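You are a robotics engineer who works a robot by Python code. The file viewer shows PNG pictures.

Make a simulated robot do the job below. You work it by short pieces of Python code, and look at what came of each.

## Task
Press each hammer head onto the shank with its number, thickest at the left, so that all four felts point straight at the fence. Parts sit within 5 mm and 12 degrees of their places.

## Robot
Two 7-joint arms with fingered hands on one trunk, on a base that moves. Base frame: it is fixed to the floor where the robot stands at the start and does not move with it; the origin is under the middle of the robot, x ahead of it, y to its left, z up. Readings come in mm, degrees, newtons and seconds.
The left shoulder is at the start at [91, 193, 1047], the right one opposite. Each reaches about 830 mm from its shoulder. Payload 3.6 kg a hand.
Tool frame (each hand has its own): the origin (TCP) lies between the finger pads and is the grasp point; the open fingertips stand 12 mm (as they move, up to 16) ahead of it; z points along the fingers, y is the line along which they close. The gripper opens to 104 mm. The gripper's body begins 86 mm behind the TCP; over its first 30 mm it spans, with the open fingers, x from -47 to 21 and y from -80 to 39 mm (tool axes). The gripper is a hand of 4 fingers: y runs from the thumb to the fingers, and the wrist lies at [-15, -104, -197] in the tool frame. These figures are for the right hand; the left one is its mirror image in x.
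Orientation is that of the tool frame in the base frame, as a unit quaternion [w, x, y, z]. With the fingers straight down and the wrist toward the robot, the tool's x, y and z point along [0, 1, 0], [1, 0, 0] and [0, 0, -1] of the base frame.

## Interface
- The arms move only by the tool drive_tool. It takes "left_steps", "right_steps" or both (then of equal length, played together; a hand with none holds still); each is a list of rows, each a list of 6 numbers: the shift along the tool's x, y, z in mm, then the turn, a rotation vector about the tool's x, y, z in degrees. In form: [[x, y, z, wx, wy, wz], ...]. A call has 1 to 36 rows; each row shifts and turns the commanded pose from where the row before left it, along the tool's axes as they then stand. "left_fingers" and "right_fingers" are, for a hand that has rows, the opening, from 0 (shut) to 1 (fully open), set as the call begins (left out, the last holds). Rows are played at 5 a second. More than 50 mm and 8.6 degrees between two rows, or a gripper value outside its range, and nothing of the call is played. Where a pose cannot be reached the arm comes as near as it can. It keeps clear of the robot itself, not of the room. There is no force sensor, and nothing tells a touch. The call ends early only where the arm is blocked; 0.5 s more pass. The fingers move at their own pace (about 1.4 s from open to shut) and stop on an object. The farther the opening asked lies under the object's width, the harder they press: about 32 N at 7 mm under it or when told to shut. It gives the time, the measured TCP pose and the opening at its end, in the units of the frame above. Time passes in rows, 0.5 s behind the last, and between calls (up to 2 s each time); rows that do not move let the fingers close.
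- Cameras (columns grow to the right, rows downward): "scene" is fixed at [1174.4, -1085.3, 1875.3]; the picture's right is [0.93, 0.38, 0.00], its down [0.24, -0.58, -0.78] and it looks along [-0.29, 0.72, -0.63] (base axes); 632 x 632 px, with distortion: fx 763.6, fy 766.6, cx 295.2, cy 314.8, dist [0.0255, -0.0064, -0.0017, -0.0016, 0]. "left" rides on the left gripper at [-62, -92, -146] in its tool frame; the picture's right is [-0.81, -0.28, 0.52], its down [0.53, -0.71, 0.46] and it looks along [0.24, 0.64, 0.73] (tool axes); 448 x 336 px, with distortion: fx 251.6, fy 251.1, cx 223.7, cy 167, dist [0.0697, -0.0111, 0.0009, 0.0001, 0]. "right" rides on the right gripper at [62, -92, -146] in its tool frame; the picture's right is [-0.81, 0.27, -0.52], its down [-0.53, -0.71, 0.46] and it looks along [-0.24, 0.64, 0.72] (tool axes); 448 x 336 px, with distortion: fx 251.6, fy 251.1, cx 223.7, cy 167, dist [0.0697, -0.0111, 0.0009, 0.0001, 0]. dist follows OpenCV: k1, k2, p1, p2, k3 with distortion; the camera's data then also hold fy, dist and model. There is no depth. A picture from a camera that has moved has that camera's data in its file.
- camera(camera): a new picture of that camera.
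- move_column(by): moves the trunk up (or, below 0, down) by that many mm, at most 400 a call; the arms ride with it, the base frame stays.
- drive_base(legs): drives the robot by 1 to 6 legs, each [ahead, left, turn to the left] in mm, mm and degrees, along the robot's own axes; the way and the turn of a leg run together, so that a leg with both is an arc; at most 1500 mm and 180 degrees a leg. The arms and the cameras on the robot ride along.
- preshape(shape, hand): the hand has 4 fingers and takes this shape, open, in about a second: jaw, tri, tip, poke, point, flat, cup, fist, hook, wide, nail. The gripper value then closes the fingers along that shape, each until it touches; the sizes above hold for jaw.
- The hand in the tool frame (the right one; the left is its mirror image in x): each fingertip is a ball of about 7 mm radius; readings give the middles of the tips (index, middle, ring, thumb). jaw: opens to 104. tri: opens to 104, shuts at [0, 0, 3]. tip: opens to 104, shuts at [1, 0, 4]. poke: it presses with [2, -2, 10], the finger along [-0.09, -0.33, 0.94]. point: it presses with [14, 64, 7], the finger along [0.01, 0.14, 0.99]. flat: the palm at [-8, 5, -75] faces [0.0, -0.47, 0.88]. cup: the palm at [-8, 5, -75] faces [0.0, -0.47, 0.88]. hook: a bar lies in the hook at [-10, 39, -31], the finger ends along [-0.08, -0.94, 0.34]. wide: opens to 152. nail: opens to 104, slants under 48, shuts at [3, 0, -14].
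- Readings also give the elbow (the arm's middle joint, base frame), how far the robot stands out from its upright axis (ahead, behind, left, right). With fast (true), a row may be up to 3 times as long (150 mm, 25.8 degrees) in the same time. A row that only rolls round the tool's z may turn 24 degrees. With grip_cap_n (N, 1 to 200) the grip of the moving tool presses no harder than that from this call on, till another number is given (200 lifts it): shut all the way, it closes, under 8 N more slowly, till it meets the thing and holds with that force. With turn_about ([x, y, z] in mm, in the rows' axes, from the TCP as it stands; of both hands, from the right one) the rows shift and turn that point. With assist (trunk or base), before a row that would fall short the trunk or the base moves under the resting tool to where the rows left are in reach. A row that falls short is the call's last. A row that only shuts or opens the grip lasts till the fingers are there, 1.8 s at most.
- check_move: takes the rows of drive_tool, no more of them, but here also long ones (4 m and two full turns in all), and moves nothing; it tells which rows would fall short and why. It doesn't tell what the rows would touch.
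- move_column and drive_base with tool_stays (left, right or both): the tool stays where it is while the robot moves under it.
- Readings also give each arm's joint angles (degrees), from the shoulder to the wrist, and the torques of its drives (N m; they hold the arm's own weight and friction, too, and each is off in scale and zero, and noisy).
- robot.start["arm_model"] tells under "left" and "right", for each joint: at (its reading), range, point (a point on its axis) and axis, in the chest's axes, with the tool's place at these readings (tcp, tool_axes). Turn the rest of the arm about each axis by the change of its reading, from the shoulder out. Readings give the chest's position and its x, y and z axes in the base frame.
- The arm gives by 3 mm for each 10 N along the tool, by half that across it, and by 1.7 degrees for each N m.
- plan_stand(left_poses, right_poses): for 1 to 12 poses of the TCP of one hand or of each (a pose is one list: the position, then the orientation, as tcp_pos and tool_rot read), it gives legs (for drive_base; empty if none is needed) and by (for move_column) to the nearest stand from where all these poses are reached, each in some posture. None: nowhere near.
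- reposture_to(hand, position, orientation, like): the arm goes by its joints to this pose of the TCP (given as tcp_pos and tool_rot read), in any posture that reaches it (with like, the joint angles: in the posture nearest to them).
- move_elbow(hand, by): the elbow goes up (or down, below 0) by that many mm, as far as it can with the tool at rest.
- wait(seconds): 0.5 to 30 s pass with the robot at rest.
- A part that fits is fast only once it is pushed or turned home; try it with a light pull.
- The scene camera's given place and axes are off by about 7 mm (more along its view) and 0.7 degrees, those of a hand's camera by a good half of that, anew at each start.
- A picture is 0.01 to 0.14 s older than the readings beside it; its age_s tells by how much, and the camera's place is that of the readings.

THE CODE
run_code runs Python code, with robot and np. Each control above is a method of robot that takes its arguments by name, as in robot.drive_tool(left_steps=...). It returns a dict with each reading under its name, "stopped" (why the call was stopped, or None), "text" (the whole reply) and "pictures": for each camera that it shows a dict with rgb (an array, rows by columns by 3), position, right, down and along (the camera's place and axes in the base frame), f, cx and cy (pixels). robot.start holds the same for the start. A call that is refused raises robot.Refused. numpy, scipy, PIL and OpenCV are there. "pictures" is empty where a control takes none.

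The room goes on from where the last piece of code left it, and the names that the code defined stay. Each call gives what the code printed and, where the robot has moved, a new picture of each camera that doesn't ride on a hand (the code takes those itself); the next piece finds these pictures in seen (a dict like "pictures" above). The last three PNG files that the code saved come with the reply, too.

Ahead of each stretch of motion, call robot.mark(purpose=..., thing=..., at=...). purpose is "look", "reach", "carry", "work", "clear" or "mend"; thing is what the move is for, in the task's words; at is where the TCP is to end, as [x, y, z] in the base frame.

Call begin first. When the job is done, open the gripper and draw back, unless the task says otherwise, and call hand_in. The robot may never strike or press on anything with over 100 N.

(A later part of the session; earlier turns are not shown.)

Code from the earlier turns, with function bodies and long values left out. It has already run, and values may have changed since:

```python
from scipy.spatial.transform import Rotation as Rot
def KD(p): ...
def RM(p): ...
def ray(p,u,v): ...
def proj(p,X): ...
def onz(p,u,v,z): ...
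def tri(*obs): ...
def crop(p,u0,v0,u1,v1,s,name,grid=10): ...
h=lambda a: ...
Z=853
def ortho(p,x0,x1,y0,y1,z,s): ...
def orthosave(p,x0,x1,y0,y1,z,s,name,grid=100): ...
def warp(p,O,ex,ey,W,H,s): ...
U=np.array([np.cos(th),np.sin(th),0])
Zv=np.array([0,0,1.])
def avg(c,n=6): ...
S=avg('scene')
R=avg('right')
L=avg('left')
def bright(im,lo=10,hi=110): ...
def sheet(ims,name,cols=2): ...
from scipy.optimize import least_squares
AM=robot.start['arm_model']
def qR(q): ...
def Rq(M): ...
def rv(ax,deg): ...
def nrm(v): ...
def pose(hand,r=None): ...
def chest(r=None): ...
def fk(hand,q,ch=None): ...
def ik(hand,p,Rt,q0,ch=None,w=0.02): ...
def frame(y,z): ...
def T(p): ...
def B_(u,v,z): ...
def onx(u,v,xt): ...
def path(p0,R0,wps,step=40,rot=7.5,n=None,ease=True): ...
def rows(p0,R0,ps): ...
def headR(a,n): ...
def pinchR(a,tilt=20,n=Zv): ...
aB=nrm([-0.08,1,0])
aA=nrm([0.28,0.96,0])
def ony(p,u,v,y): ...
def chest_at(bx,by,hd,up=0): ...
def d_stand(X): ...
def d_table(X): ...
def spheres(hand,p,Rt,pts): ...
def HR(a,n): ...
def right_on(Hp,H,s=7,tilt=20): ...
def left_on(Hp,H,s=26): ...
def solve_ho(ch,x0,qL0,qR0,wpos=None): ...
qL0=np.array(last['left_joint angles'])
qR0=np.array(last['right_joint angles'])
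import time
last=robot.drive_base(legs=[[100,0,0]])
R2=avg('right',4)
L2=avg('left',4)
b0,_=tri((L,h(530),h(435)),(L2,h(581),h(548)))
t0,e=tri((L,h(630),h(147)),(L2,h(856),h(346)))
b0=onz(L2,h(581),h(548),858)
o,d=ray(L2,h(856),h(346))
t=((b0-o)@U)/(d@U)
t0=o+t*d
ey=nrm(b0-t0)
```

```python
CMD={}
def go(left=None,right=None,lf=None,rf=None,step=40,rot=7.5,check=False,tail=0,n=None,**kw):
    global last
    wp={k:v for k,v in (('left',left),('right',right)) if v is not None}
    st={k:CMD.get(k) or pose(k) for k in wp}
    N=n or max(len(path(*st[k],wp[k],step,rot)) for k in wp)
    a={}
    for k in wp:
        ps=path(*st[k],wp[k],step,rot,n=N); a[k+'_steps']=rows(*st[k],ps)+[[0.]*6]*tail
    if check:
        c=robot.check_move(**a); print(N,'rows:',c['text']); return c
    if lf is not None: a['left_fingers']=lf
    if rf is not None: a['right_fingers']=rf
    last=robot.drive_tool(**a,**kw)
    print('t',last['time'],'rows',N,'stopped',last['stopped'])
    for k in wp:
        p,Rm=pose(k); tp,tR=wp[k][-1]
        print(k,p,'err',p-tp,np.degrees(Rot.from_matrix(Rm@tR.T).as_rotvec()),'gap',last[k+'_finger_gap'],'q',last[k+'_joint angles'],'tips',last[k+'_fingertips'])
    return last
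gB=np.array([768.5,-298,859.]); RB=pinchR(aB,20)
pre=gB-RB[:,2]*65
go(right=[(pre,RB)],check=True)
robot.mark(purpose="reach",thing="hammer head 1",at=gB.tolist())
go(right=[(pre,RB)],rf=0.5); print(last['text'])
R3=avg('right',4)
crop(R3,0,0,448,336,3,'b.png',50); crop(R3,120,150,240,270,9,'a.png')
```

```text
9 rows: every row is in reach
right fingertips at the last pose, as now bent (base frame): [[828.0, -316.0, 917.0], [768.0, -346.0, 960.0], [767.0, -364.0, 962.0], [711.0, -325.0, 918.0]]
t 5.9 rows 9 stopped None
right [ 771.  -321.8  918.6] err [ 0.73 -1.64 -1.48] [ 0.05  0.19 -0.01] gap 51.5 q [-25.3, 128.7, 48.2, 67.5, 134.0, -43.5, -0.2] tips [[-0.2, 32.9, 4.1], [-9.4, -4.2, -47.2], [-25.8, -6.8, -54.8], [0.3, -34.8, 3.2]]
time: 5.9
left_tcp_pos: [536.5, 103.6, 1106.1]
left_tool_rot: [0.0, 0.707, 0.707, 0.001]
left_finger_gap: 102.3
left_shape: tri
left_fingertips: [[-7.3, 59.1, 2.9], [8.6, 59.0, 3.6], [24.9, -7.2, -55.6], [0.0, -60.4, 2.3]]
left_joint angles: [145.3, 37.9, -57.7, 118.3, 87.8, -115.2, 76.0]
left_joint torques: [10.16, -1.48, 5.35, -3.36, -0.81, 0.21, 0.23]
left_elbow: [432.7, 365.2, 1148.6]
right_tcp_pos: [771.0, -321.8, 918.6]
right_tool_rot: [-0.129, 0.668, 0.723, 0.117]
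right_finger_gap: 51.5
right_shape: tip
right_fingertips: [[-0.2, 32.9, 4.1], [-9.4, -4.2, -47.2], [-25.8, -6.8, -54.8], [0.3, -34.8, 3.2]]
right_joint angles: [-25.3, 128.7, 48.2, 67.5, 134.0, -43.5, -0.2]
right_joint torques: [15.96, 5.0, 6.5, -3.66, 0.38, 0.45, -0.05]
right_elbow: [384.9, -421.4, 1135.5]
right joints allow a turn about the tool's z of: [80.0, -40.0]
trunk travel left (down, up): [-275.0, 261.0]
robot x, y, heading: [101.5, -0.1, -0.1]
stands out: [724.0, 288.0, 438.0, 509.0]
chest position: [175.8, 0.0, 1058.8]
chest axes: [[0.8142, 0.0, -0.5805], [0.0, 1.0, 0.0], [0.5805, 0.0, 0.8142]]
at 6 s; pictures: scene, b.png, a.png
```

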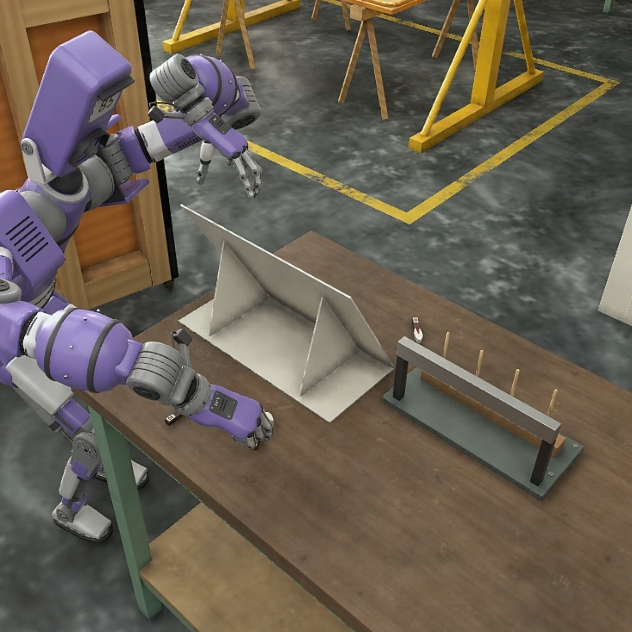

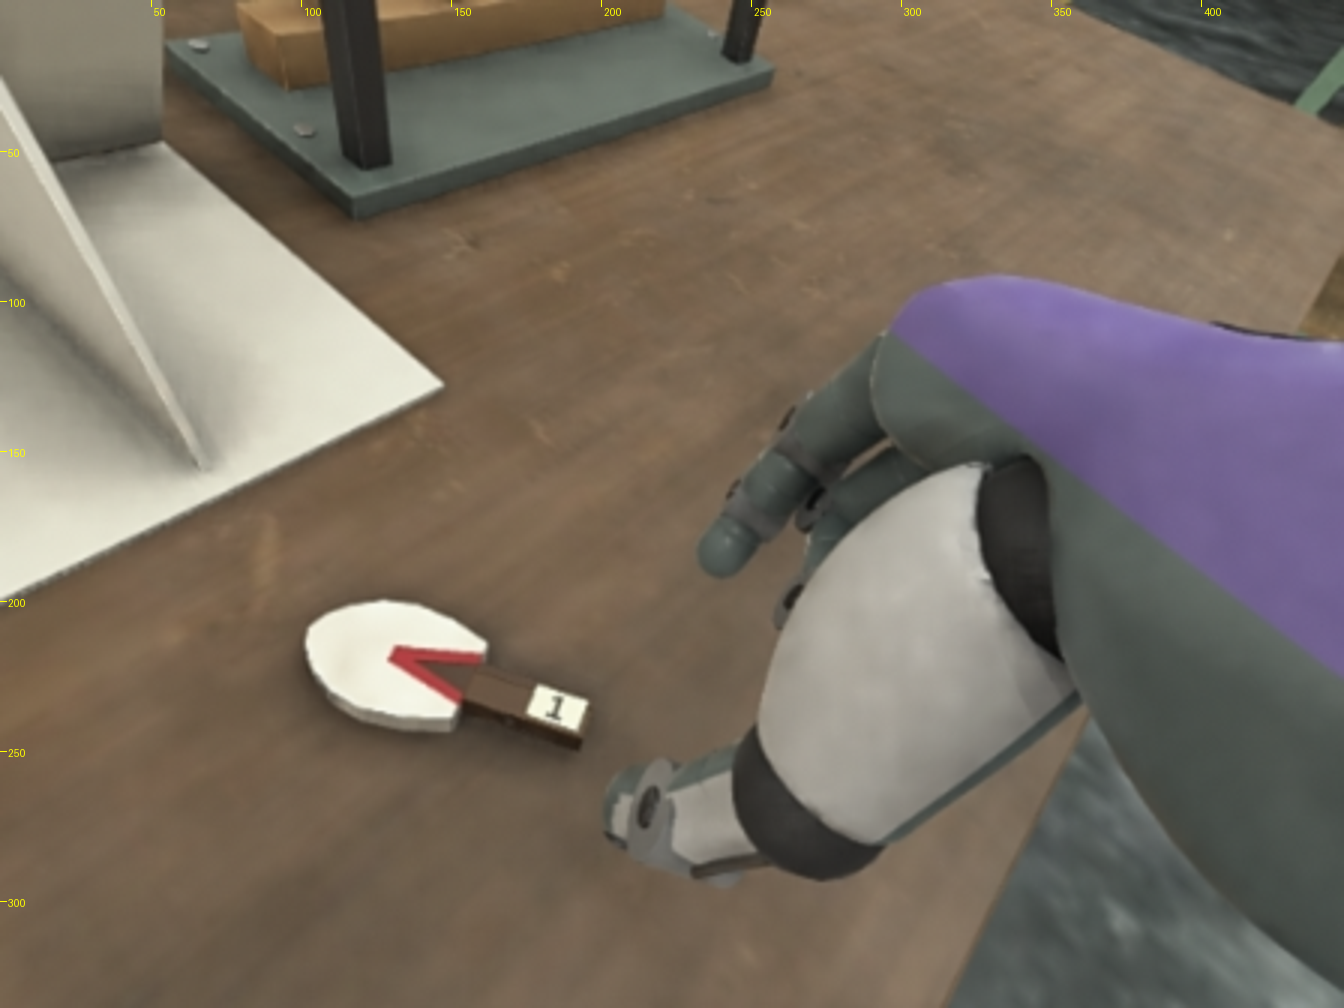

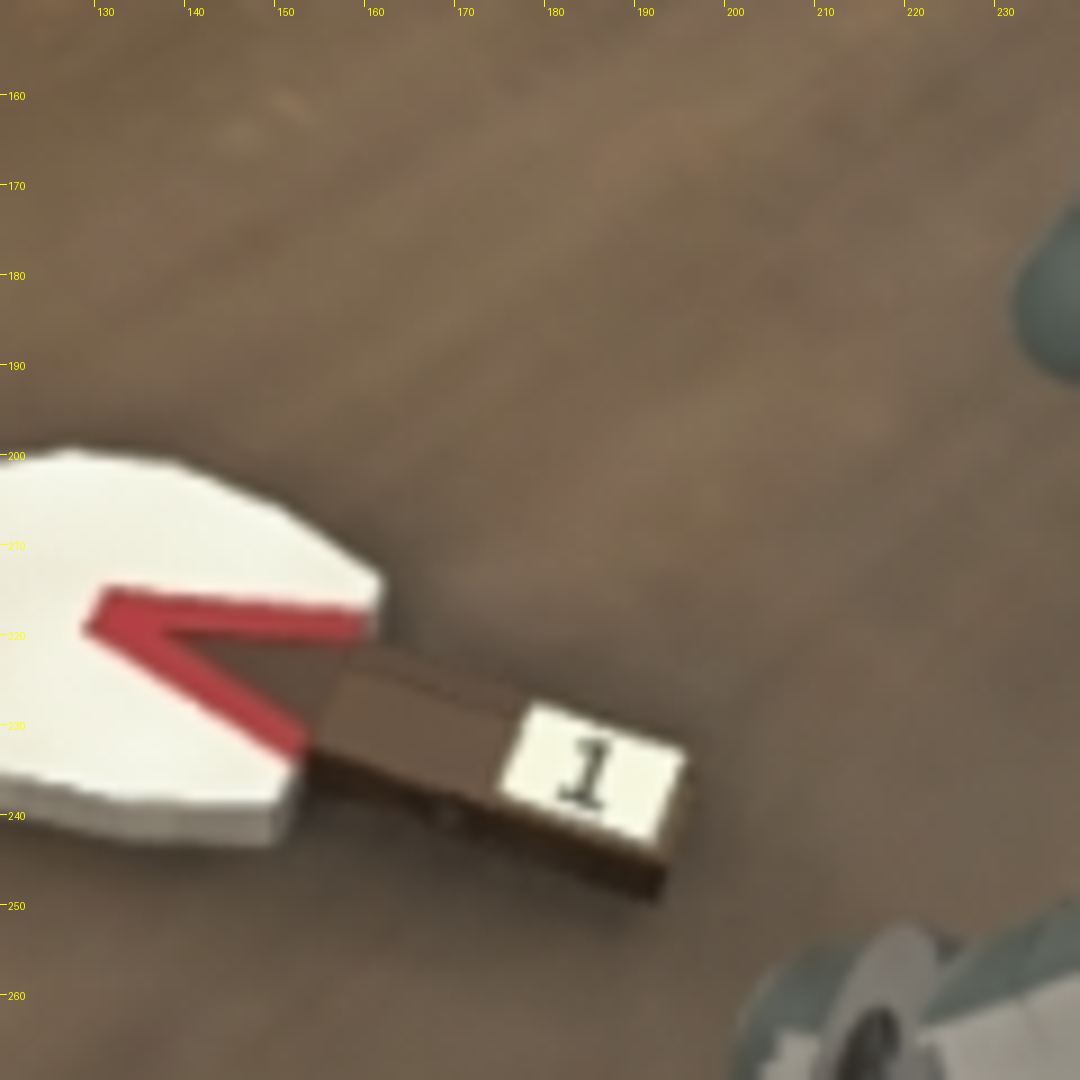

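```python
from PIL import ImageDraw
def cropm(p,u0,v0,u1,v1,s,pts=(),lines=(),gam=1,grid=10,circ=()):
    q=dict(p)
    if gam!=1: q['rgb']=(255*(p.get('f32',p['rgb'])/255.)**gam).astype(np.uint8)
    im=crop(q,u0,v0,u1,v1,s,None,grid); d=ImageDraw.Draw(im)
    f=lambda uv:((uv[0]-u0+.5)*s,(uv[1]-v0+.5)*s)
    for uv in pts:
        x,y=f(uv); d.line([x-4,y,x+4,y],fill=(0,255,0)); d.line([x,y-4,x,y+4],fill=(0,255,0))
    for l in lines: d.line([f(uv) for uv in l],fill=(0,255,255))
    for uv,r_ in circ:
        x,y=f(uv); d.ellipse([x-r_*s,y-r_*s,x+r_*s,y+r_*s],outline=(255,0,255))
    return im
def tipcirc(p,r,hand,rad=7):
    pp,Rm=pose(hand,r); X=pp+np.array(r[hand+'_fingertips'])@Rm.T
    return [(uv,p['f']*rad/((x-p['position'])@p['along'])) for uv,x in zip(proj(p,X),X)]
r3=last
c=tipcirc(R3,r3,'right'); print(c)
ims=[cropm(R3,220,160,270,210,12,circ=c,gam=.7),cropm(R3,190,240,240,290,12,circ=c,gam=.7)]
c=tipcirc(L2,dict(r3,left_tcp_pos=[534.8,103.8,1104.3]),'left'); print(c)
ims+=[cropm(L2,175,135,225,185,12,circ=c,gam=.7),cropm(R3,150,215,200,265,12,gam=.4)]
sheet(ims,'a.png')
sheet([cropm(R2,168,132,218,182,14,gam=.8),cropm(R2,138,200,188,250,14,gam=.8),cropm(R,186,100,236,150,14,gam=.8),cropm(R,164,152,214,202,14,gam=.8)],'b.png')
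```

```text
[(array([232.54, 181.33]), np.float64(8.567664715788766)), (array([277.2 , 200.98]), np.float64(12.001489513262085)), (array([307.92, 214.52]), np.float64(12.266009110308248)), (array([205.93, 260.51]), np.float64(10.927262306518733))]
[(array([212.88, 156.26]), np.float64(8.022290986579788)), (array([199.01, 166.4 ]), np.float64(7.867988778490409)), (array([138.87, 217.84]), np.float64(12.382414810720647)), (array([254.59, 308.87]), np.float64(12.232204864810257))]
at 6 s; pictures: a.png, b.png
```

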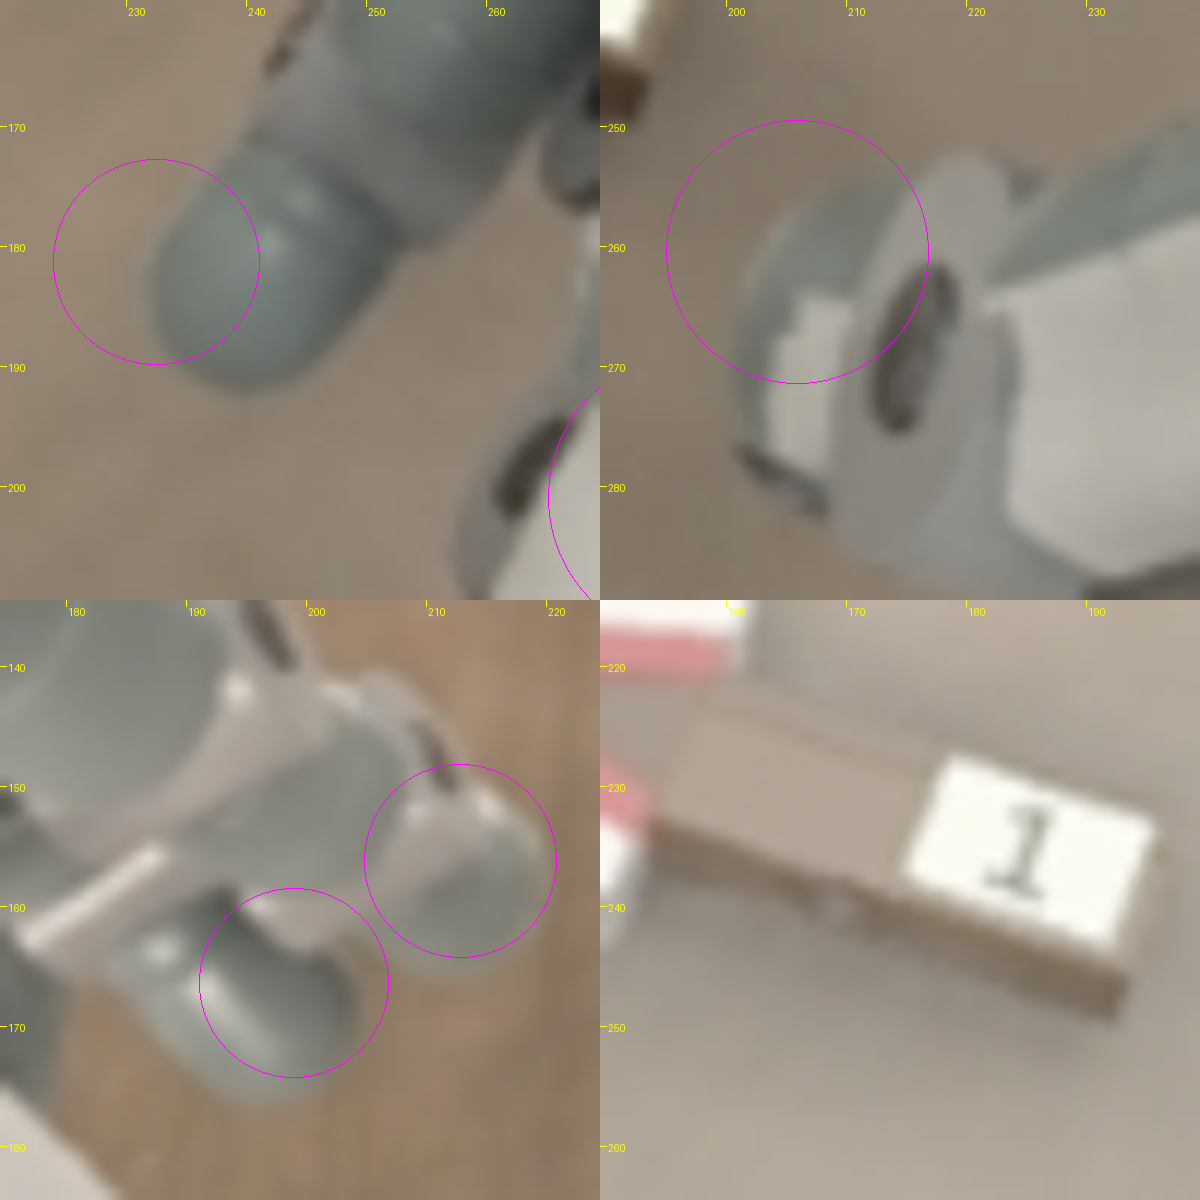

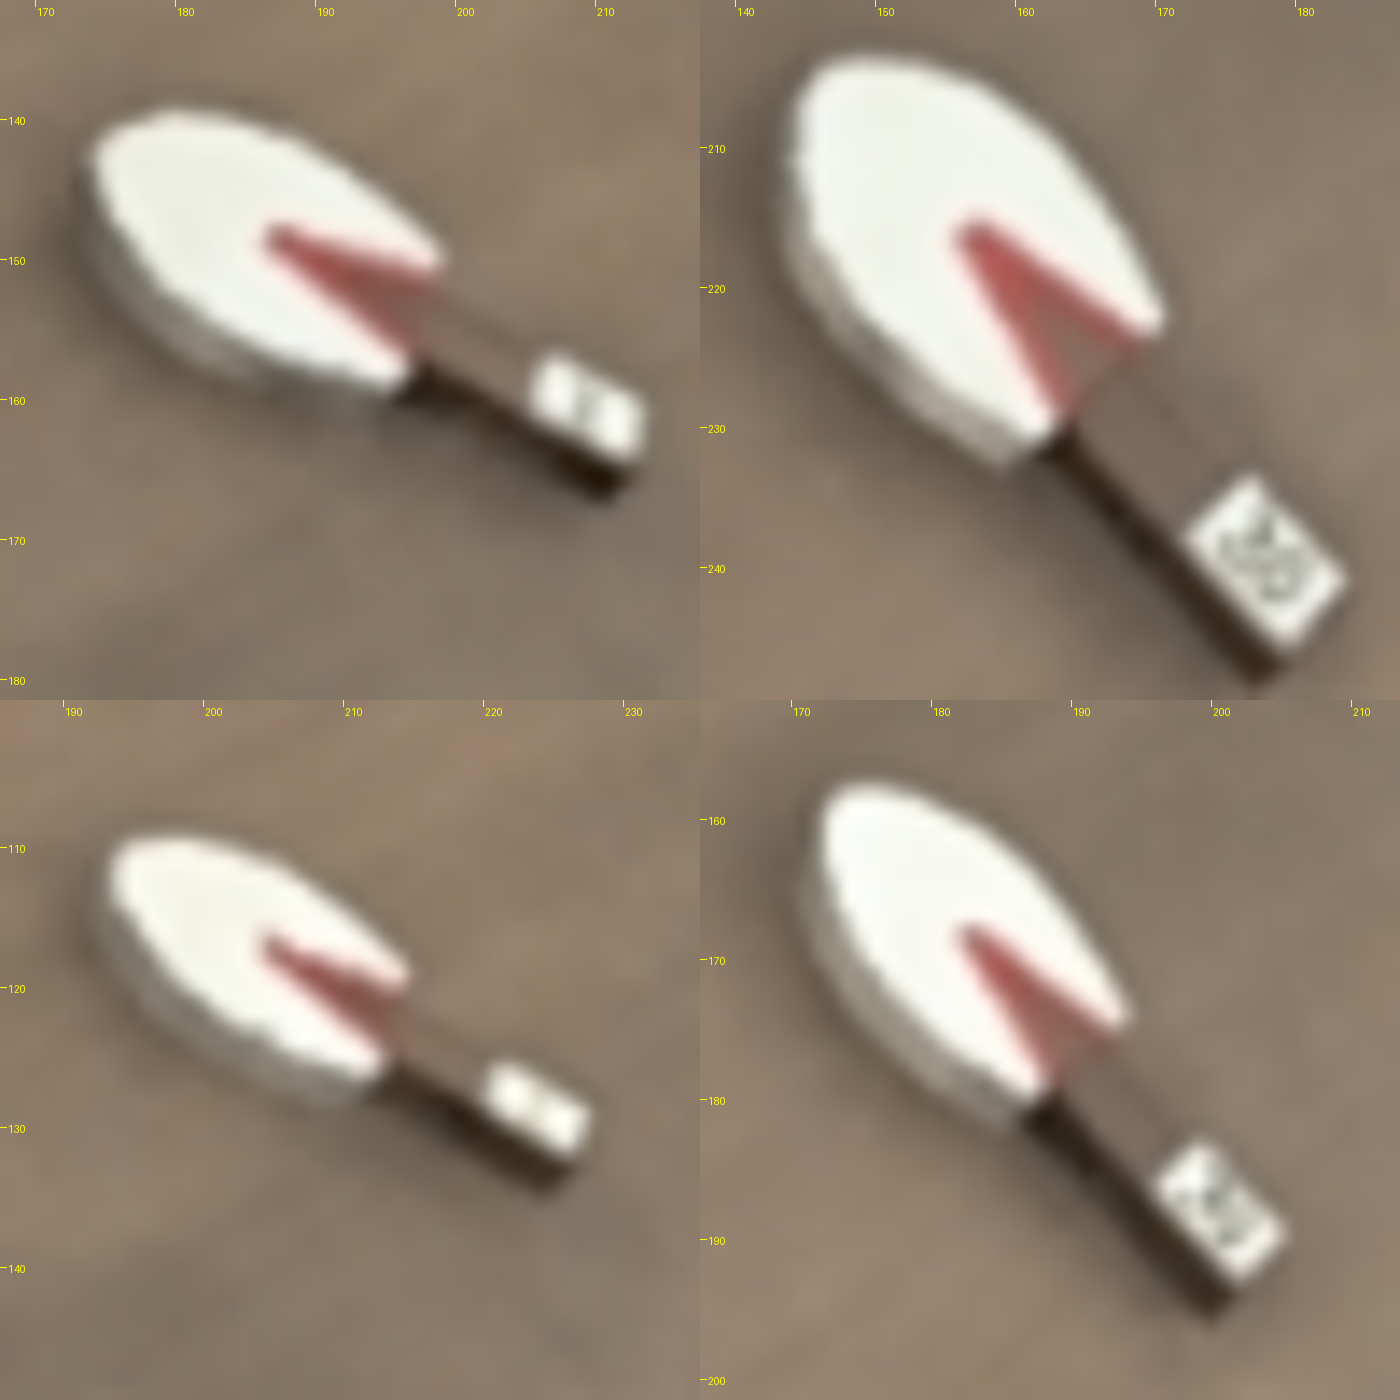

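```python
PICS=dict(S=('scene',S),R=('right',R),R2=('right',R2),R3=('right',R3),L=('left',L),L2=('left',L2))
OBS={
'Blab':dict(R3=(185.5,235.1),R2=(209.4,160.4),R=(223.9,128.5),S=(254.1,441.2)),
'Bapex':dict(R3=(129.9,216.9),R2=(186.4,148.2),R=(204.2,116.6),S=(263.4,420.9)),
'Alab':dict(R2=(177.8,239.6),R=(200.6,187.9),S=(169.9,417.4)),
'Aapex':dict(R2=(156.5,215.6),R=(182.3,167.6),S=(190.5,402.9)),
'st_fr':dict(R3=(147.5,127.5),R2=(183.5,102.3),R=(199.7,79.7),S=(329.7,421),L=(335.7,26)),
'gus_f':dict(R3=(67.5,156),R2=(151,111.3),R=(172.5,84),S=(300.5,396),L=(337.5,51)),
'gus_n':dict(R=(48.5,129.5),S=(209.5,335),L=(370.5,150),L2=(422,202)),
'st_nr':dict(S=(178.2,320.2),L=(396.3,198.3)),
'rk_nr':dict(R3=(118,66),S=(382,397),R2=(163,55)),
'rk_fr':dict(R3=(257.3,22.5),R2=(239,36),R=(246,26),S=(541,496)),
'rk_nl':dict(R3=(54,14),L=(235,61.5),L2=(247,79)),
'Clab':dict(S=(415.2,319.4),L=(208.8,96.8),L2=(218.5,118)),
'Dlab':dict(L=(233.6,109),L2=(247.6,135)),
'st_top':dict(S=(180.7,204.7),L=(318.8,72.8),L2=(433,172)),
}
def contact(OBS,names,name,r_=9,s=8,cols=8):
    ims=[]
    for n in names:
        for k,(u,v) in OBS[n].items():
            u0,v0=int(round(u))-r_,int(round(v))-r_
            im=cropm(PICS[k][1],u0,v0,u0+2*r_+1,v0+2*r_+1,s,pts=[(u,v)],gam=.7,grid=0); ImageDraw.Draw(im).text((2,2),n+' '+k,fill=(255,255,0)); ims.append(im)
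    sheet(ims,name,cols)
contact(OBS,list(OBS)[4:],'a.png',s=10,cols=7)
```

```text
at 6 s; pictures: a.png
```

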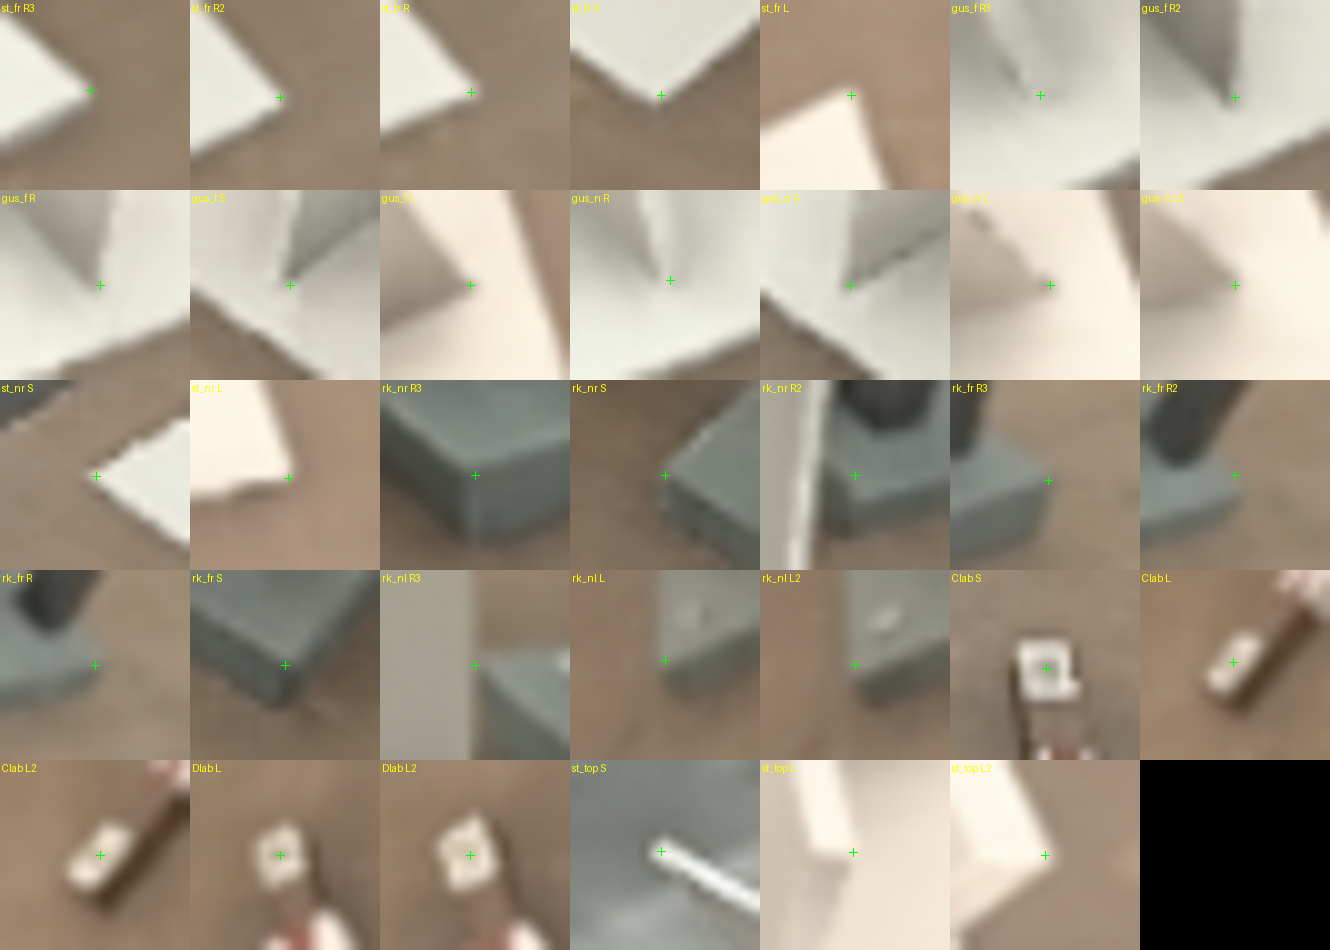

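```python
OBS.update({'st_fr':dict(R3=(147.8,127.6),R2=(184.1,102.6),R=(200.4,79.7),S=(329.2,421.6),L=(335.9,25.1)),
'gus_f':dict(R3=(67.3,156.3),R2=(150.7,112.3),R=(172.1,84.9),S=(299.8,396.2),L=(338.2,51.4)),
'gus_n':dict(R=(48.0,129.8),S=(208.9,335.6),L=(370.7,150.2),L2=(422.6,202.5)),
'st_nr':dict(S=(177.6,320.2),L=(396.7,198.4)),
'rk_nr':dict(R3=(117.6,65.6),S=(381.7,397.2),R2=(162.7,56.3)),
'rk_fr':dict(R3=(257.2,22.4),R2=(239.6,37.7),R=(246.5,26.2),S=(541.3,496.1)),
'rk_nl':dict(R3=(54.3,13.5),L=(234.5,62.2),L2=(246.8,80.2)),
'Clab':dict(S=(415.1,319.6),L=(209,96.9),L2=(218.4,118.2)),'Dlab':dict(L=(233.6,109),L2=(247.4,135)),
'st_top':dict(S=(179.9,205),L=(318.9,72.9),L2=(433.8,172.3))})
CAL={c:np.zeros(6) for c in ('scene','left','right')}
def corr(p,d):
    q=dict(p); M=RM(p).T; q['position']=np.array(p['position'])+M@d[:3]; M2=M@Rot.from_rotvec(np.radians(d[3:])).as_matrix()
    q['right'],q['down'],q['along']=M2.T; return q
def tipsW(r,hand): pp,Rm=pose(hand,r); return pp+np.array(r[hand+'_fingertips'])@Rm.T
rL2=dict(r3,left_tcp_pos=[534.8,103.8,1104.3])
KNOWN=[('R3',tipsW(r3,'right')[0],(240.2,183.7),1.2),('R3',tipsW(r3,'right')[3],(212,265.5),2.5),('L2',tipsW(rL2,'left')[0],(211.5,158.3),1.5),('L2',tipsW(rL2,'left')[1],(196.5,168.5),1.5),
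 ('S',tipsW(robot.start,'left')[3],(157.6,169.5),1.5),('S',tipsW(robot.start,'right')[3],(52.5,284.3),1.5)]
SAMEZ=[['Blab','Alab','Clab','Dlab','Bapex','Aapex'],['st_fr','st_nr','gus_f','gus_n'],['rk_nr','rk_fr','rk_nl']]
def bundle(verbose=True):
    global PTS,PD
    cams=list(CAL); names=list(OBS); pk=[k for k in PICS if PICS[k][0]!='scene']
    X0=[]
    for n in names:
        o=[(corr(PICS[k][1],CAL[PICS[k][0]]),*uv) for k,uv in OBS[n].items()]
        X0.append(tri(*o)[0])
    x0=np.r_[np.concatenate([CAL[c] for c in cams]),np.zeros(6*len(pk)),np.ravel(X0)]
    def un(x):
        C={c:x[6*i:6*i+6] for i,c in enumerate(cams)}; D={k:x[18+6*i:24+6*i] for i,k in enumerate(pk)}
        return C,D,dict(zip(names,x[18+6*len(pk):].reshape(-1,3)))
    def f(x,show=False):
        C,D,X=un(x); res=[]
        for c in cams: res.append(C[c]/(np.array([5,5,7,.5,.5,.5]) if c=='scene' else np.array([3,3,3,.3,.3,.3])))
        for k in pk: res.append(D[k]/np.array([.4,.4,.4,.06,.06,.06]))
        Q={k:corr(p,C[c]+D.get(k,0)) for k,(c,p) in PICS.items()}
        for k in PICS:
            ns=[n for n in names if k in OBS[n]]
            if not ns: continue
            e=proj(Q[k],[X[n] for n in ns])-np.array([OBS[n][k] for n in ns]); res.append(e.ravel()/.4)
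            if show: print(k,'rms %.2f'%np.sqrt((e**2).mean()),[(n,np.round(v,1).tolist()) for n,v in zip(ns,e) if np.abs(v).max()>.8])
        for k,Xk,uv,sg in KNOWN:
            e=proj(Q[k],Xk)[0]-uv; res.append(e/sg)
            if show: print('known',k,e)
        for g in SAMEZ:
            z=np.array([X[n][2] for n in g if n in X]); res.append((z-z.mean())/.4)
        return np.concatenate(res)
    s=least_squares(f,x0,loss='soft_l1',f_scale=2,max_nfev=40); C,D,X=un(s.x); CAL.update(C); PTS=X; PD=D
    if verbose:
        f(s.x,True); cov=np.linalg.inv(s.jac.T@s.jac); sd=np.sqrt(np.diag(cov)); Cs,_,Xs=un(sd)
        for c in cams: print(c,CAL[c],'+-',Cs[c])
        for n in names: print(n,X[n],'+-',Xs[n])
bundle()
def C_(c,p): return corr(p,CAL[c])
q=C_('right',R3); zt=PTS['Blab'][2]
for n,uv in dict(l1=(178.8,227.2),l2=(195.9,232.8),l3=(192.4,243.2),l4=(174.8,237.3),tail_top=(193.5,245),felt_l=(162,213.3),felt_r=(150,238.5),wood=(153.5,232.2)).items(): print(n,onz(q,*uv,zt))
```

```text
S rms 0.27 []
R rms 0.18 []
R2 rms 0.34 [('rk_nr', [0.9, 0.8])]
R3 rms 0.22 []
L rms 0.17 []
L2 rms 0.19 []
known R3 [-0.5  -0.65]
known R3 [2.29 1.  ]
known L2 [-0.65  0.63]
known L2 [0.45 0.51]
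known S [0.02 2.65]
known S [ 2.08 -0.27]
scene [ 1.8   0.5  -3.86 -0.28 -0.36 -0.04] +- [3.92 3.57 3.5  0.14 0.16 0.1 ]
left [ 1.35 -0.53  0.16  0.42  0.1  -0.19] +- [1.08 1.17 1.54 0.16 0.15 0.15]
right [-5.77 -0.66  7.06  0.13  0.19  0.1 ] +- [1.   1.04 1.79 0.13 0.13 0.16]
Blab [ 769.14 -293.21  861.48] +- [1.16 0.79 1.52]
Bapex [ 763.75 -243.48  861.37] +- [1.15 0.81 1.51]
Alab [ 604.42 -298.58  861.26] +- [1.17 0.92 1.5 ]
Aapex [ 621.18 -253.56  861.28] +- [1.17 0.89 1.5 ]
st_fr [ 872.2  -194.66  853.75] +- [1.36 0.94 1.57]
gus_f [ 796.67 -154.23  853.61] +- [1.24 0.94 1.56]
gus_n [560.37 -65.9  853.57] +- [1.16 0.92 1.59]
st_nr [478.21 -46.32 853.64] +- [1.19 1.05 1.59]
rk_nr [ 943.83 -107.74  862.7 ] +- [1.56 1.21 1.66]
rk_fr [1248.86 -223.31  862.62] +- [2.22 1.44 1.69]
rk_nl [996.16  27.62 862.71] +- [1.86 1.48 1.63]
Clab [939.75 134.09 861.32] +- [1.74 1.55 1.53]
Dlab [834.5   90.4  861.35] +- [1.86 1.34 1.54]
st_top [ 493.03   -9.37 1114.12] +- [1.13 0.95 1.27]
l1 [ 773.4  -285.    861.48]
l2 [ 775.22 -300.67  861.48]
l3 [ 765.53 -301.87  861.48]
l4 [ 763.83 -286.17  861.48]
tail_top [ 764.53 -303.37  861.48]
felt_l [ 778.74 -265.65  861.48]
felt_r [ 754.37 -268.46  861.48]
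wood [ 760.28 -268.16  861.48]
at 6 s; pictures: none, as the robot has not moved
```

```python
ZT=850.5
aB=nrm((PTS['Bapex']-PTS['Blab'])*[1,1,0]); aA=nrm((PTS['Aapex']-PTS['Alab'])*[1,1,0])
EB=PTS['Blab']-9.4*aB; EB[2]=856   # tail end centre
a,b,n=headR(aB,Zv)
o,d=ray(q,169.4,240.0); t=((EB+6*b-o)@b)/(d@b); print('bore',(o+t*d-EB)@np.array([a,b,n]).T)
o,d=ray(q,192.6,249.5); t=((EB+6*b-o)@b)/(d@b); print('low corner',(o+t*d-EB)@np.array([a,b,n]).T)
RB=pinchR(aB,20)
def pinchP(E,a,Rg,s=7.5):
    c=E+s*a; c[2]=ZT+7.0; return c-Rg@np.array([0.3,-0.6,3.7])
gB=pinchP(EB,aB,RB); print(gB)
robot.mark(purpose="reach",thing="hammer head 1",at=gB.tolist())
go(right=[(gB,RB)],rf=0.3,step=16,tail=1)
r4=last; print(tipsW(last,'right')[[0,3]])
R4=avg('right',3); q4=C_('right',R4)
def box(E,H,l=35,w=6,t=5.5):
    c=lambda s,x,y:E+H@np.array([s,x,y])
    return [[c(0,w,t),c(l,w,t),c(l,-w,t),c(0,-w,t),c(0,w,t),c(0,w,-t),c(l,w,-t),c(l,w,t)]]
cropm(R4,130,150,280,280,8,circ=tipcirc(q4,r4,'right'),lines=[proj(q4,l) for l in box(EB,HR(aB,Zv))],gam=.7).save('a.png')
```

```text
bore [20.91  6.   -0.04]
low corner [-0.65  6.   -3.72]
[ 770.1  -296.57  860.87]
t 7.6 rows 5 stopped None
right [ 768.5 -295.   871.1] err [-1.6   1.57 10.23] [ 0.11 -0.92 -0.01] gap 29.8 q [-30.5, 129.0, 48.3, 71.9, 132.9, -35.3, -0.1] tips [[1.0, 15.7, 2.0], [-9.4, -4.2, -47.2], [-25.8, -6.8, -54.8], [0.1, -23.0, 2.6]]
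[[ 783.96 -291.69  869.82]
 [ 745.57 -296.49  868.32]]
at 8 s; pictures: scene, a.png
```

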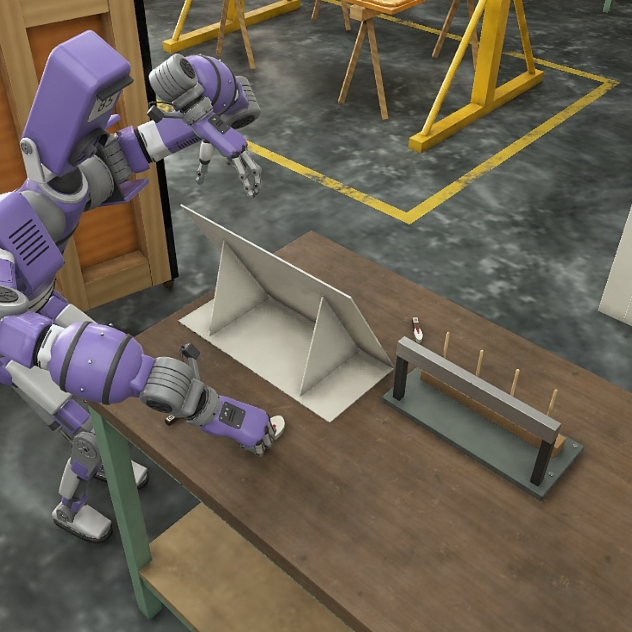

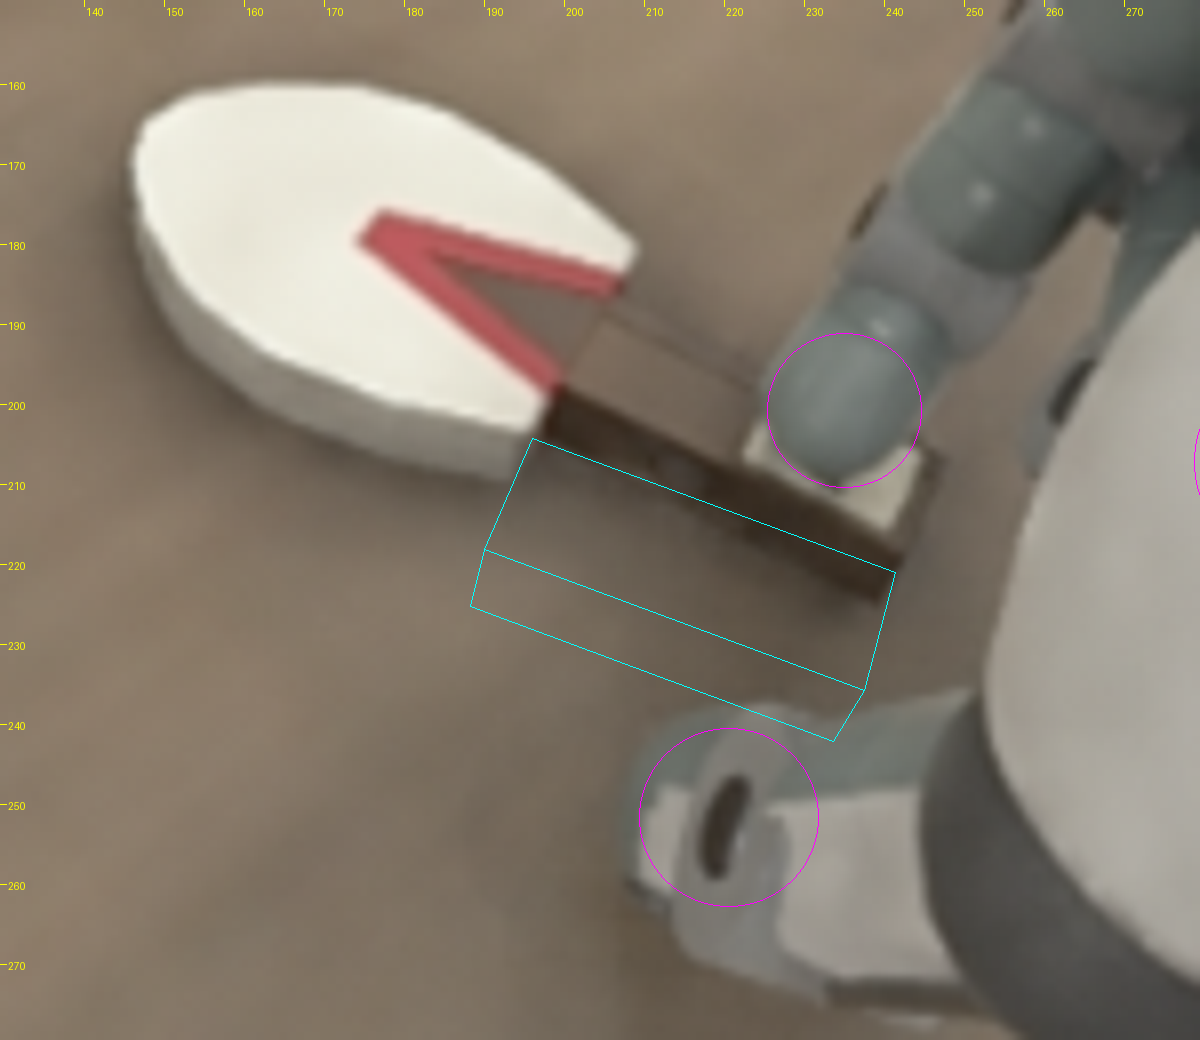

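```python
print(last['text'])
S4=avg('scene',3)
qs=C_('scene',S4)
sheet([cropm(S,200,370,320,470,6),cropm(S4,200,370,320,470,6,circ=tipcirc(qs,r4,'right'))],'a.png')
crop(R4,0,0,448,336,3,'b.png',50)
for n,uv in dict(apex=(175.5,177.6),l4=(222,206.5),l3=(240,215.5),wood=(199.5,197.5)).items(): print(n,onz(q4,*uv,861.4))
print(proj(q4,[PTS['st_fr'],PTS['gus_f'],PTS['rk_nr']]))
```

```text
time: 7.6
left_tcp_pos: [534.2, 104.8, 1106.2]
left_tool_rot: [0.0, 0.707, 0.707, 0.001]
left_finger_gap: 102.3
left_shape: tri
left_fingertips: [[-7.3, 59.1, 2.9], [8.6, 59.0, 3.6], [24.9, -7.2, -55.6], [0.0, -60.4, 2.3]]
left_joint angles: [145.3, 37.9, -57.7, 118.3, 87.8, -115.1, 76.1]
left_joint torques: [10.58, -1.29, 5.57, -3.41, -0.82, 0.19, 0.22]
left_elbow: [432.7, 365.2, 1148.6]
right_tcp_pos: [768.5, -295.0, 871.1]
right_tool_rot: [-0.124, 0.657, 0.734, 0.122]
right_finger_gap: 29.8
right_shape: tip
right_fingertips: [[1.0, 15.7, 2.0], [-9.4, -4.2, -47.2], [-25.8, -6.8, -54.8], [0.1, -23.0, 2.6]]
right_joint angles: [-30.5, 129.0, 48.3, 71.9, 132.9, -35.3, -0.1]
right_joint torques: [9.53, 3.71, 1.26, -1.76, -0.66, 0.03, -0.16]
right_elbow: [392.3, -420.6, 1117.3]
right joints allow a turn about the tool's z of: [80.0, -50.0]
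trunk travel left (down, up): [-275.0, 261.0]
robot x, y, heading: [101.5, -0.1, -0.1]
stands out: [715.0, 289.0, 439.0, 497.0]
chest position: [174.1, -0.5, 1059.4]
chest axes: [[0.8152, -0.0003, -0.5792], [0.0001, 1.0, -0.0004], [0.5792, 0.0003, 0.8152]]
apex [ 785.79 -242.81  861.4 ]
l4 [ 780.2  -284.72  861.4 ]
l3 [ 779.9  -299.46  861.4 ]
wood [ 778.86 -266.76  861.4 ]
[[174.77 104.69]
 [ 86.69 130.08]
 [139.77  39.33]]
at 8 s; pictures: a.png, b.png
```

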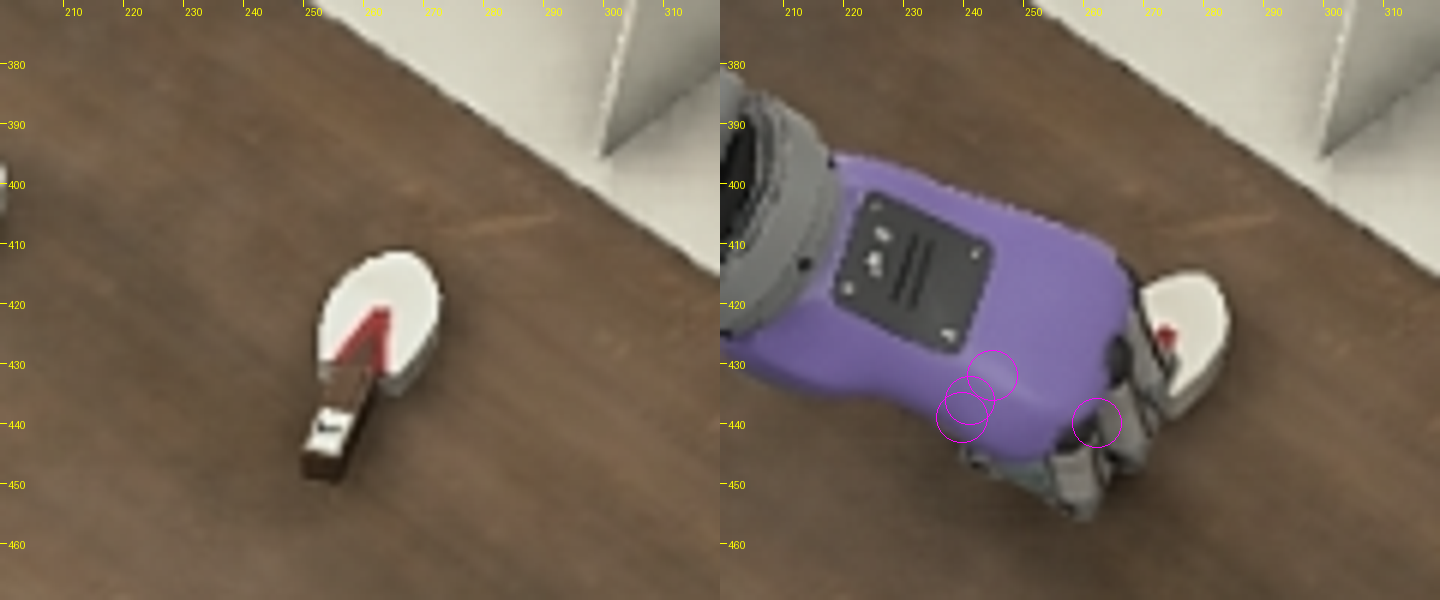

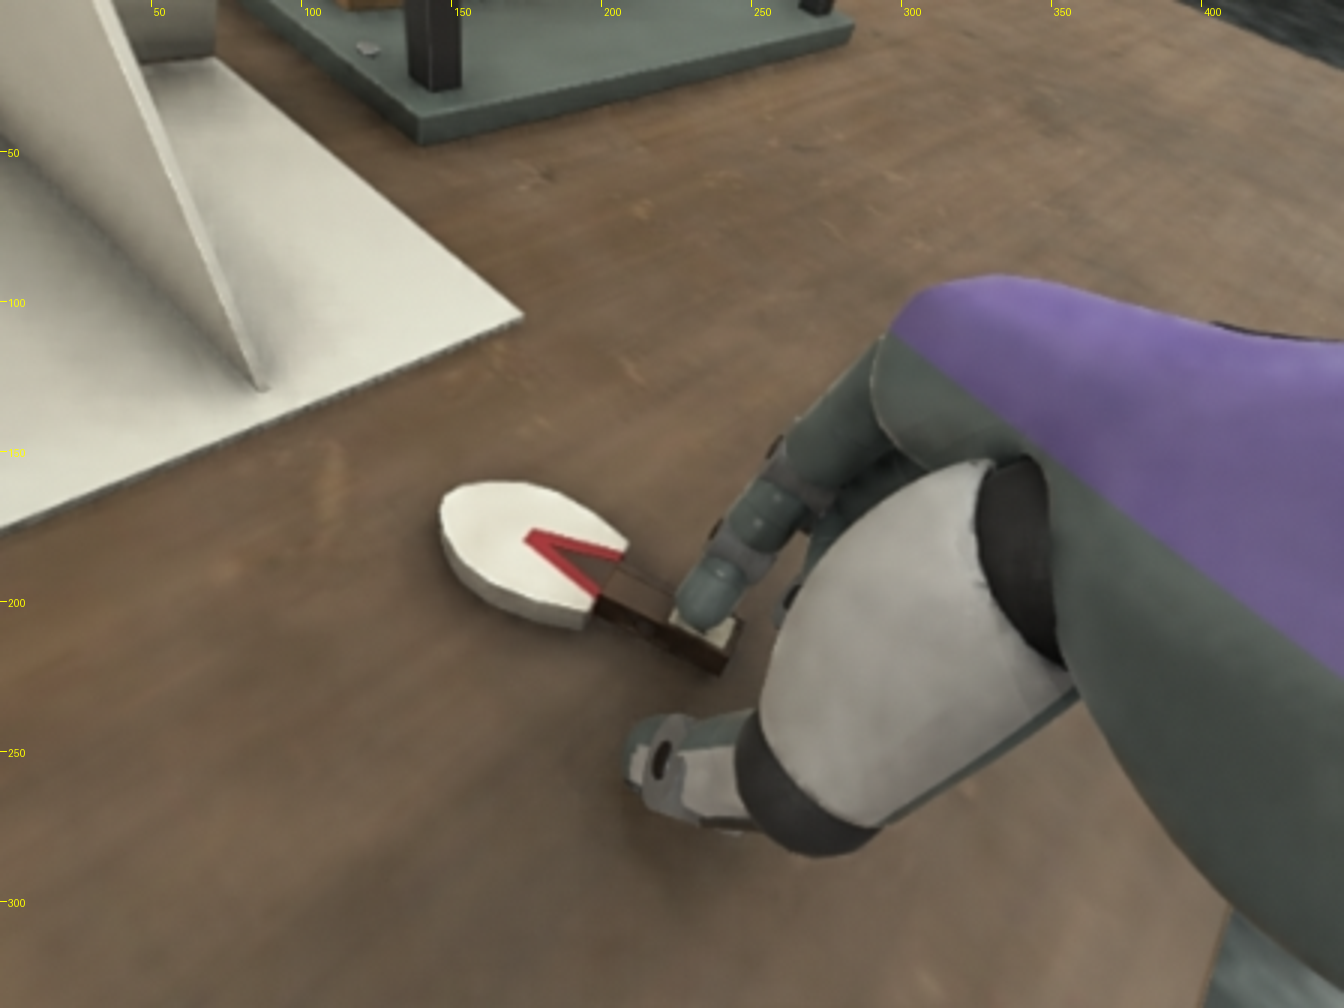

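```python
w=onz(q4,199.5,197.5,861.4); t_=onz(q4,242.2,219.3,861.4); print(w,t_)
aB=nrm(w-t_); ap=onz(q4,175.5,177.6,861.4); EB=ap-59.4*aB; EB[2]=856; print(aB,EB)
RB=pinchR(aB,20); gB=pinchP(EB,aB,RB)
p0,R0=pose('right')
robot.mark(purpose="mend",thing="hammer head 1",at=(gB+[0,0,28]).tolist())
go(right=[(p0+[0,0,20],R0),(gB+[0,0,28],RB)],rf=0.38,step=12)
r5=last
R5=avg('right',3); q5=C_('right',R5)
cropm(R5,130,150,280,280,8,circ=tipcirc(q5,r5,'right'),lines=[proj(q5,l) for l in box(EB,HR(aB,Zv))],gam=.7).save('a.png')
```

```text
[ 778.86 -266.76  861.4 ] [ 777.79 -301.97  861.4 ]
[0.03 1.   0.  ] [ 783.99 -302.18  856.  ]
t 9.1 rows 5 stopped None
right [ 786.  -296.6  879.7] err [ 1.23 -0.35 -9.17] [-0.2   0.89  0.  ] gap 40.7 q [-27.0, 133.2, 42.9, 70.7, 129.9, -33.8, 12.4] tips [[-0.3, 28.1, 4.0], [-9.4, -4.2, -47.2], [-25.8, -6.8, -54.8], [-0.2, -27.3, 3.1]]
at 9 s; pictures: scene, a.png
```

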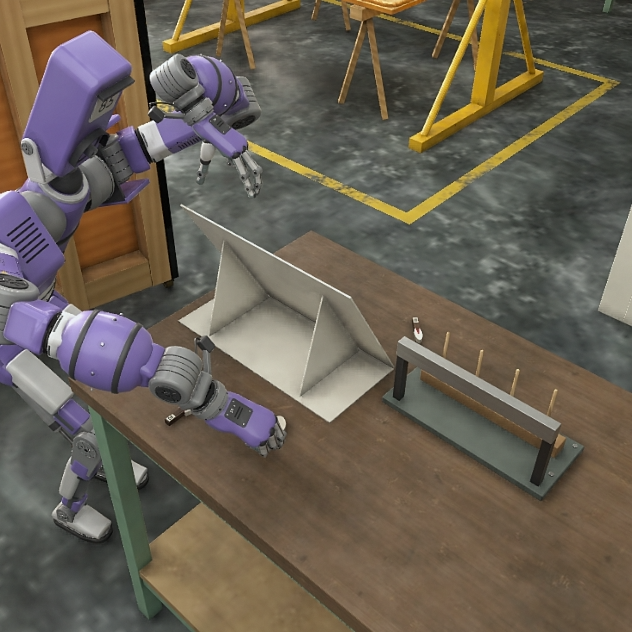

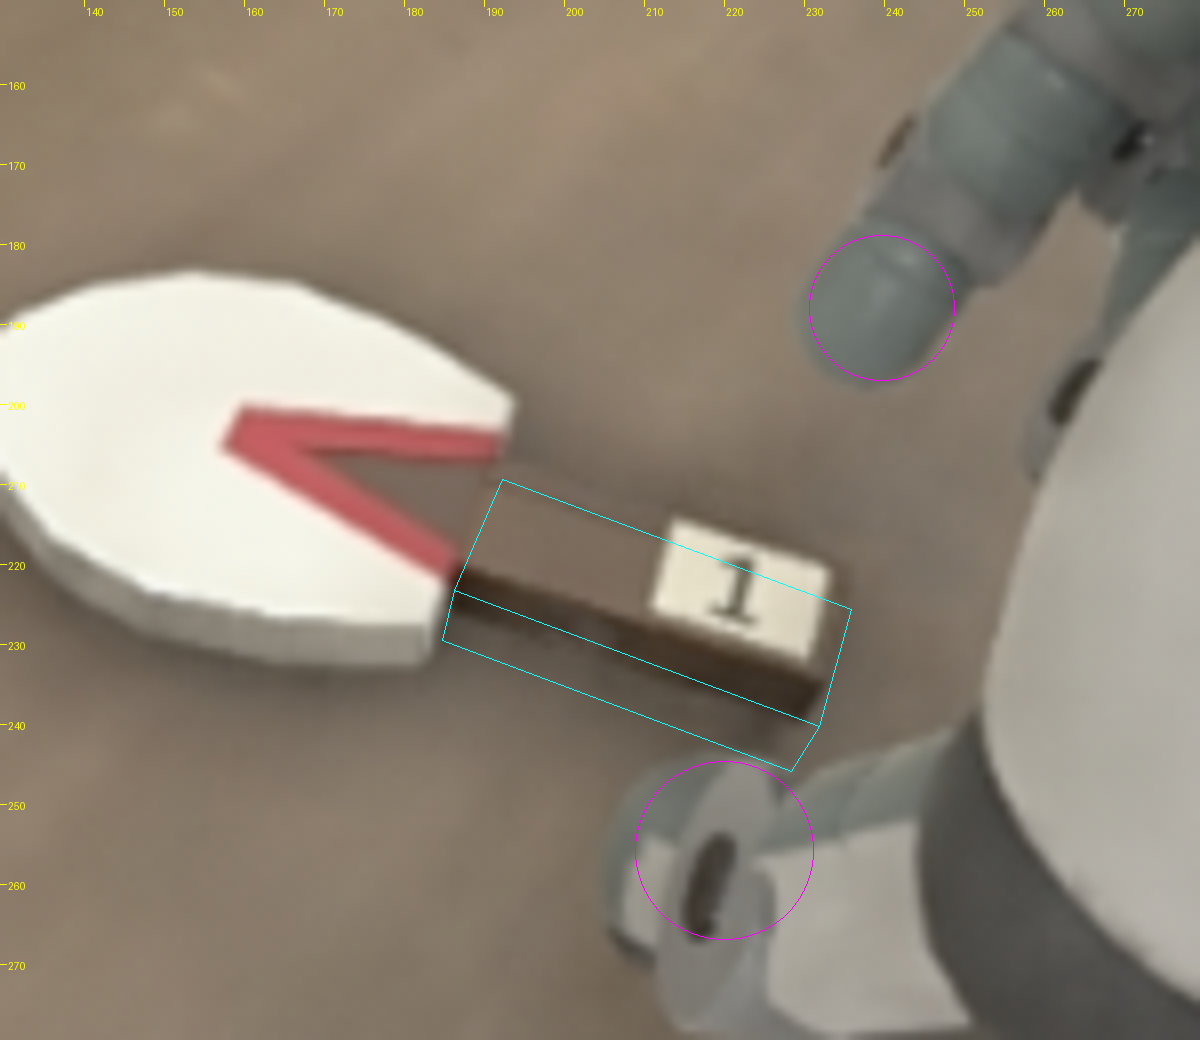

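```python
ZT=851.0
zt=ZT+11
Lc=np.array([onz(q5,*uv,zt) for uv in [(213.5,214),(233.3,220.3),(230.3,232),(210.7,225.4)]]); print(Lc)
ap=onz(q5,158.3,202.5,zt); lc=Lc.mean(0); print(lc,ap,np.linalg.norm(ap-lc))
aB=nrm(ap-lc); EB=lc-9.4*aB; EB[2]=ZT+5.5
RB=pinchR(aB,20); gB=pinchP(EB,aB,RB); print(aB,gB)
robot.mark(purpose="reach",thing="hammer head 1",at=gB.tolist())
go(right=[(gB,RB)],step=8,tail=1)
r6=last; print(tipsW(last,'right')[[0,3]],last['right_joint torques'])
R6=avg('right',3); q6=C_('right',R6)
cropm(R6,130,150,280,280,8,circ=tipcirc(q6,r6,'right'),lines=[proj(q6,l) for l in box(EB,HR(aB,Zv))],gam=.7).save('a.png')
```

```text
[[ 792.88 -283.63  862.  ]
 [ 793.28 -299.38  862.  ]
 [ 783.43 -299.36  862.  ]
 [ 783.34 -284.22  862.  ]]
[ 788.23 -291.65  862.  ] [ 787.27 -242.17  862.  ] 49.49293271542614
[-0.02  1.    0.  ] [ 788.9  -295.08  861.37]
t 10.2 rows 4 stopped None
right [ 791.  -297.6  862.7] err [ 2.1  -2.52  1.33] [ 0.11  0.09 -0.2 ] gap 40.7 q [-31.8, 132.8, 46.7, 68.2, 131.9, -33.4, 6.3] tips [[0.3, 27.7, 4.6], [-9.4, -4.2, -47.2], [-25.8, -6.8, -54.8], [0.5, -27.9, 2.5]]
[[ 818.66 -295.29  858.44]
 [ 763.08 -296.72  860.57]] [16.21, 3.99, 4.89, -3.08, 0.08, 0.36, -0.03]
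at 10 s; pictures: scene, a.png
```

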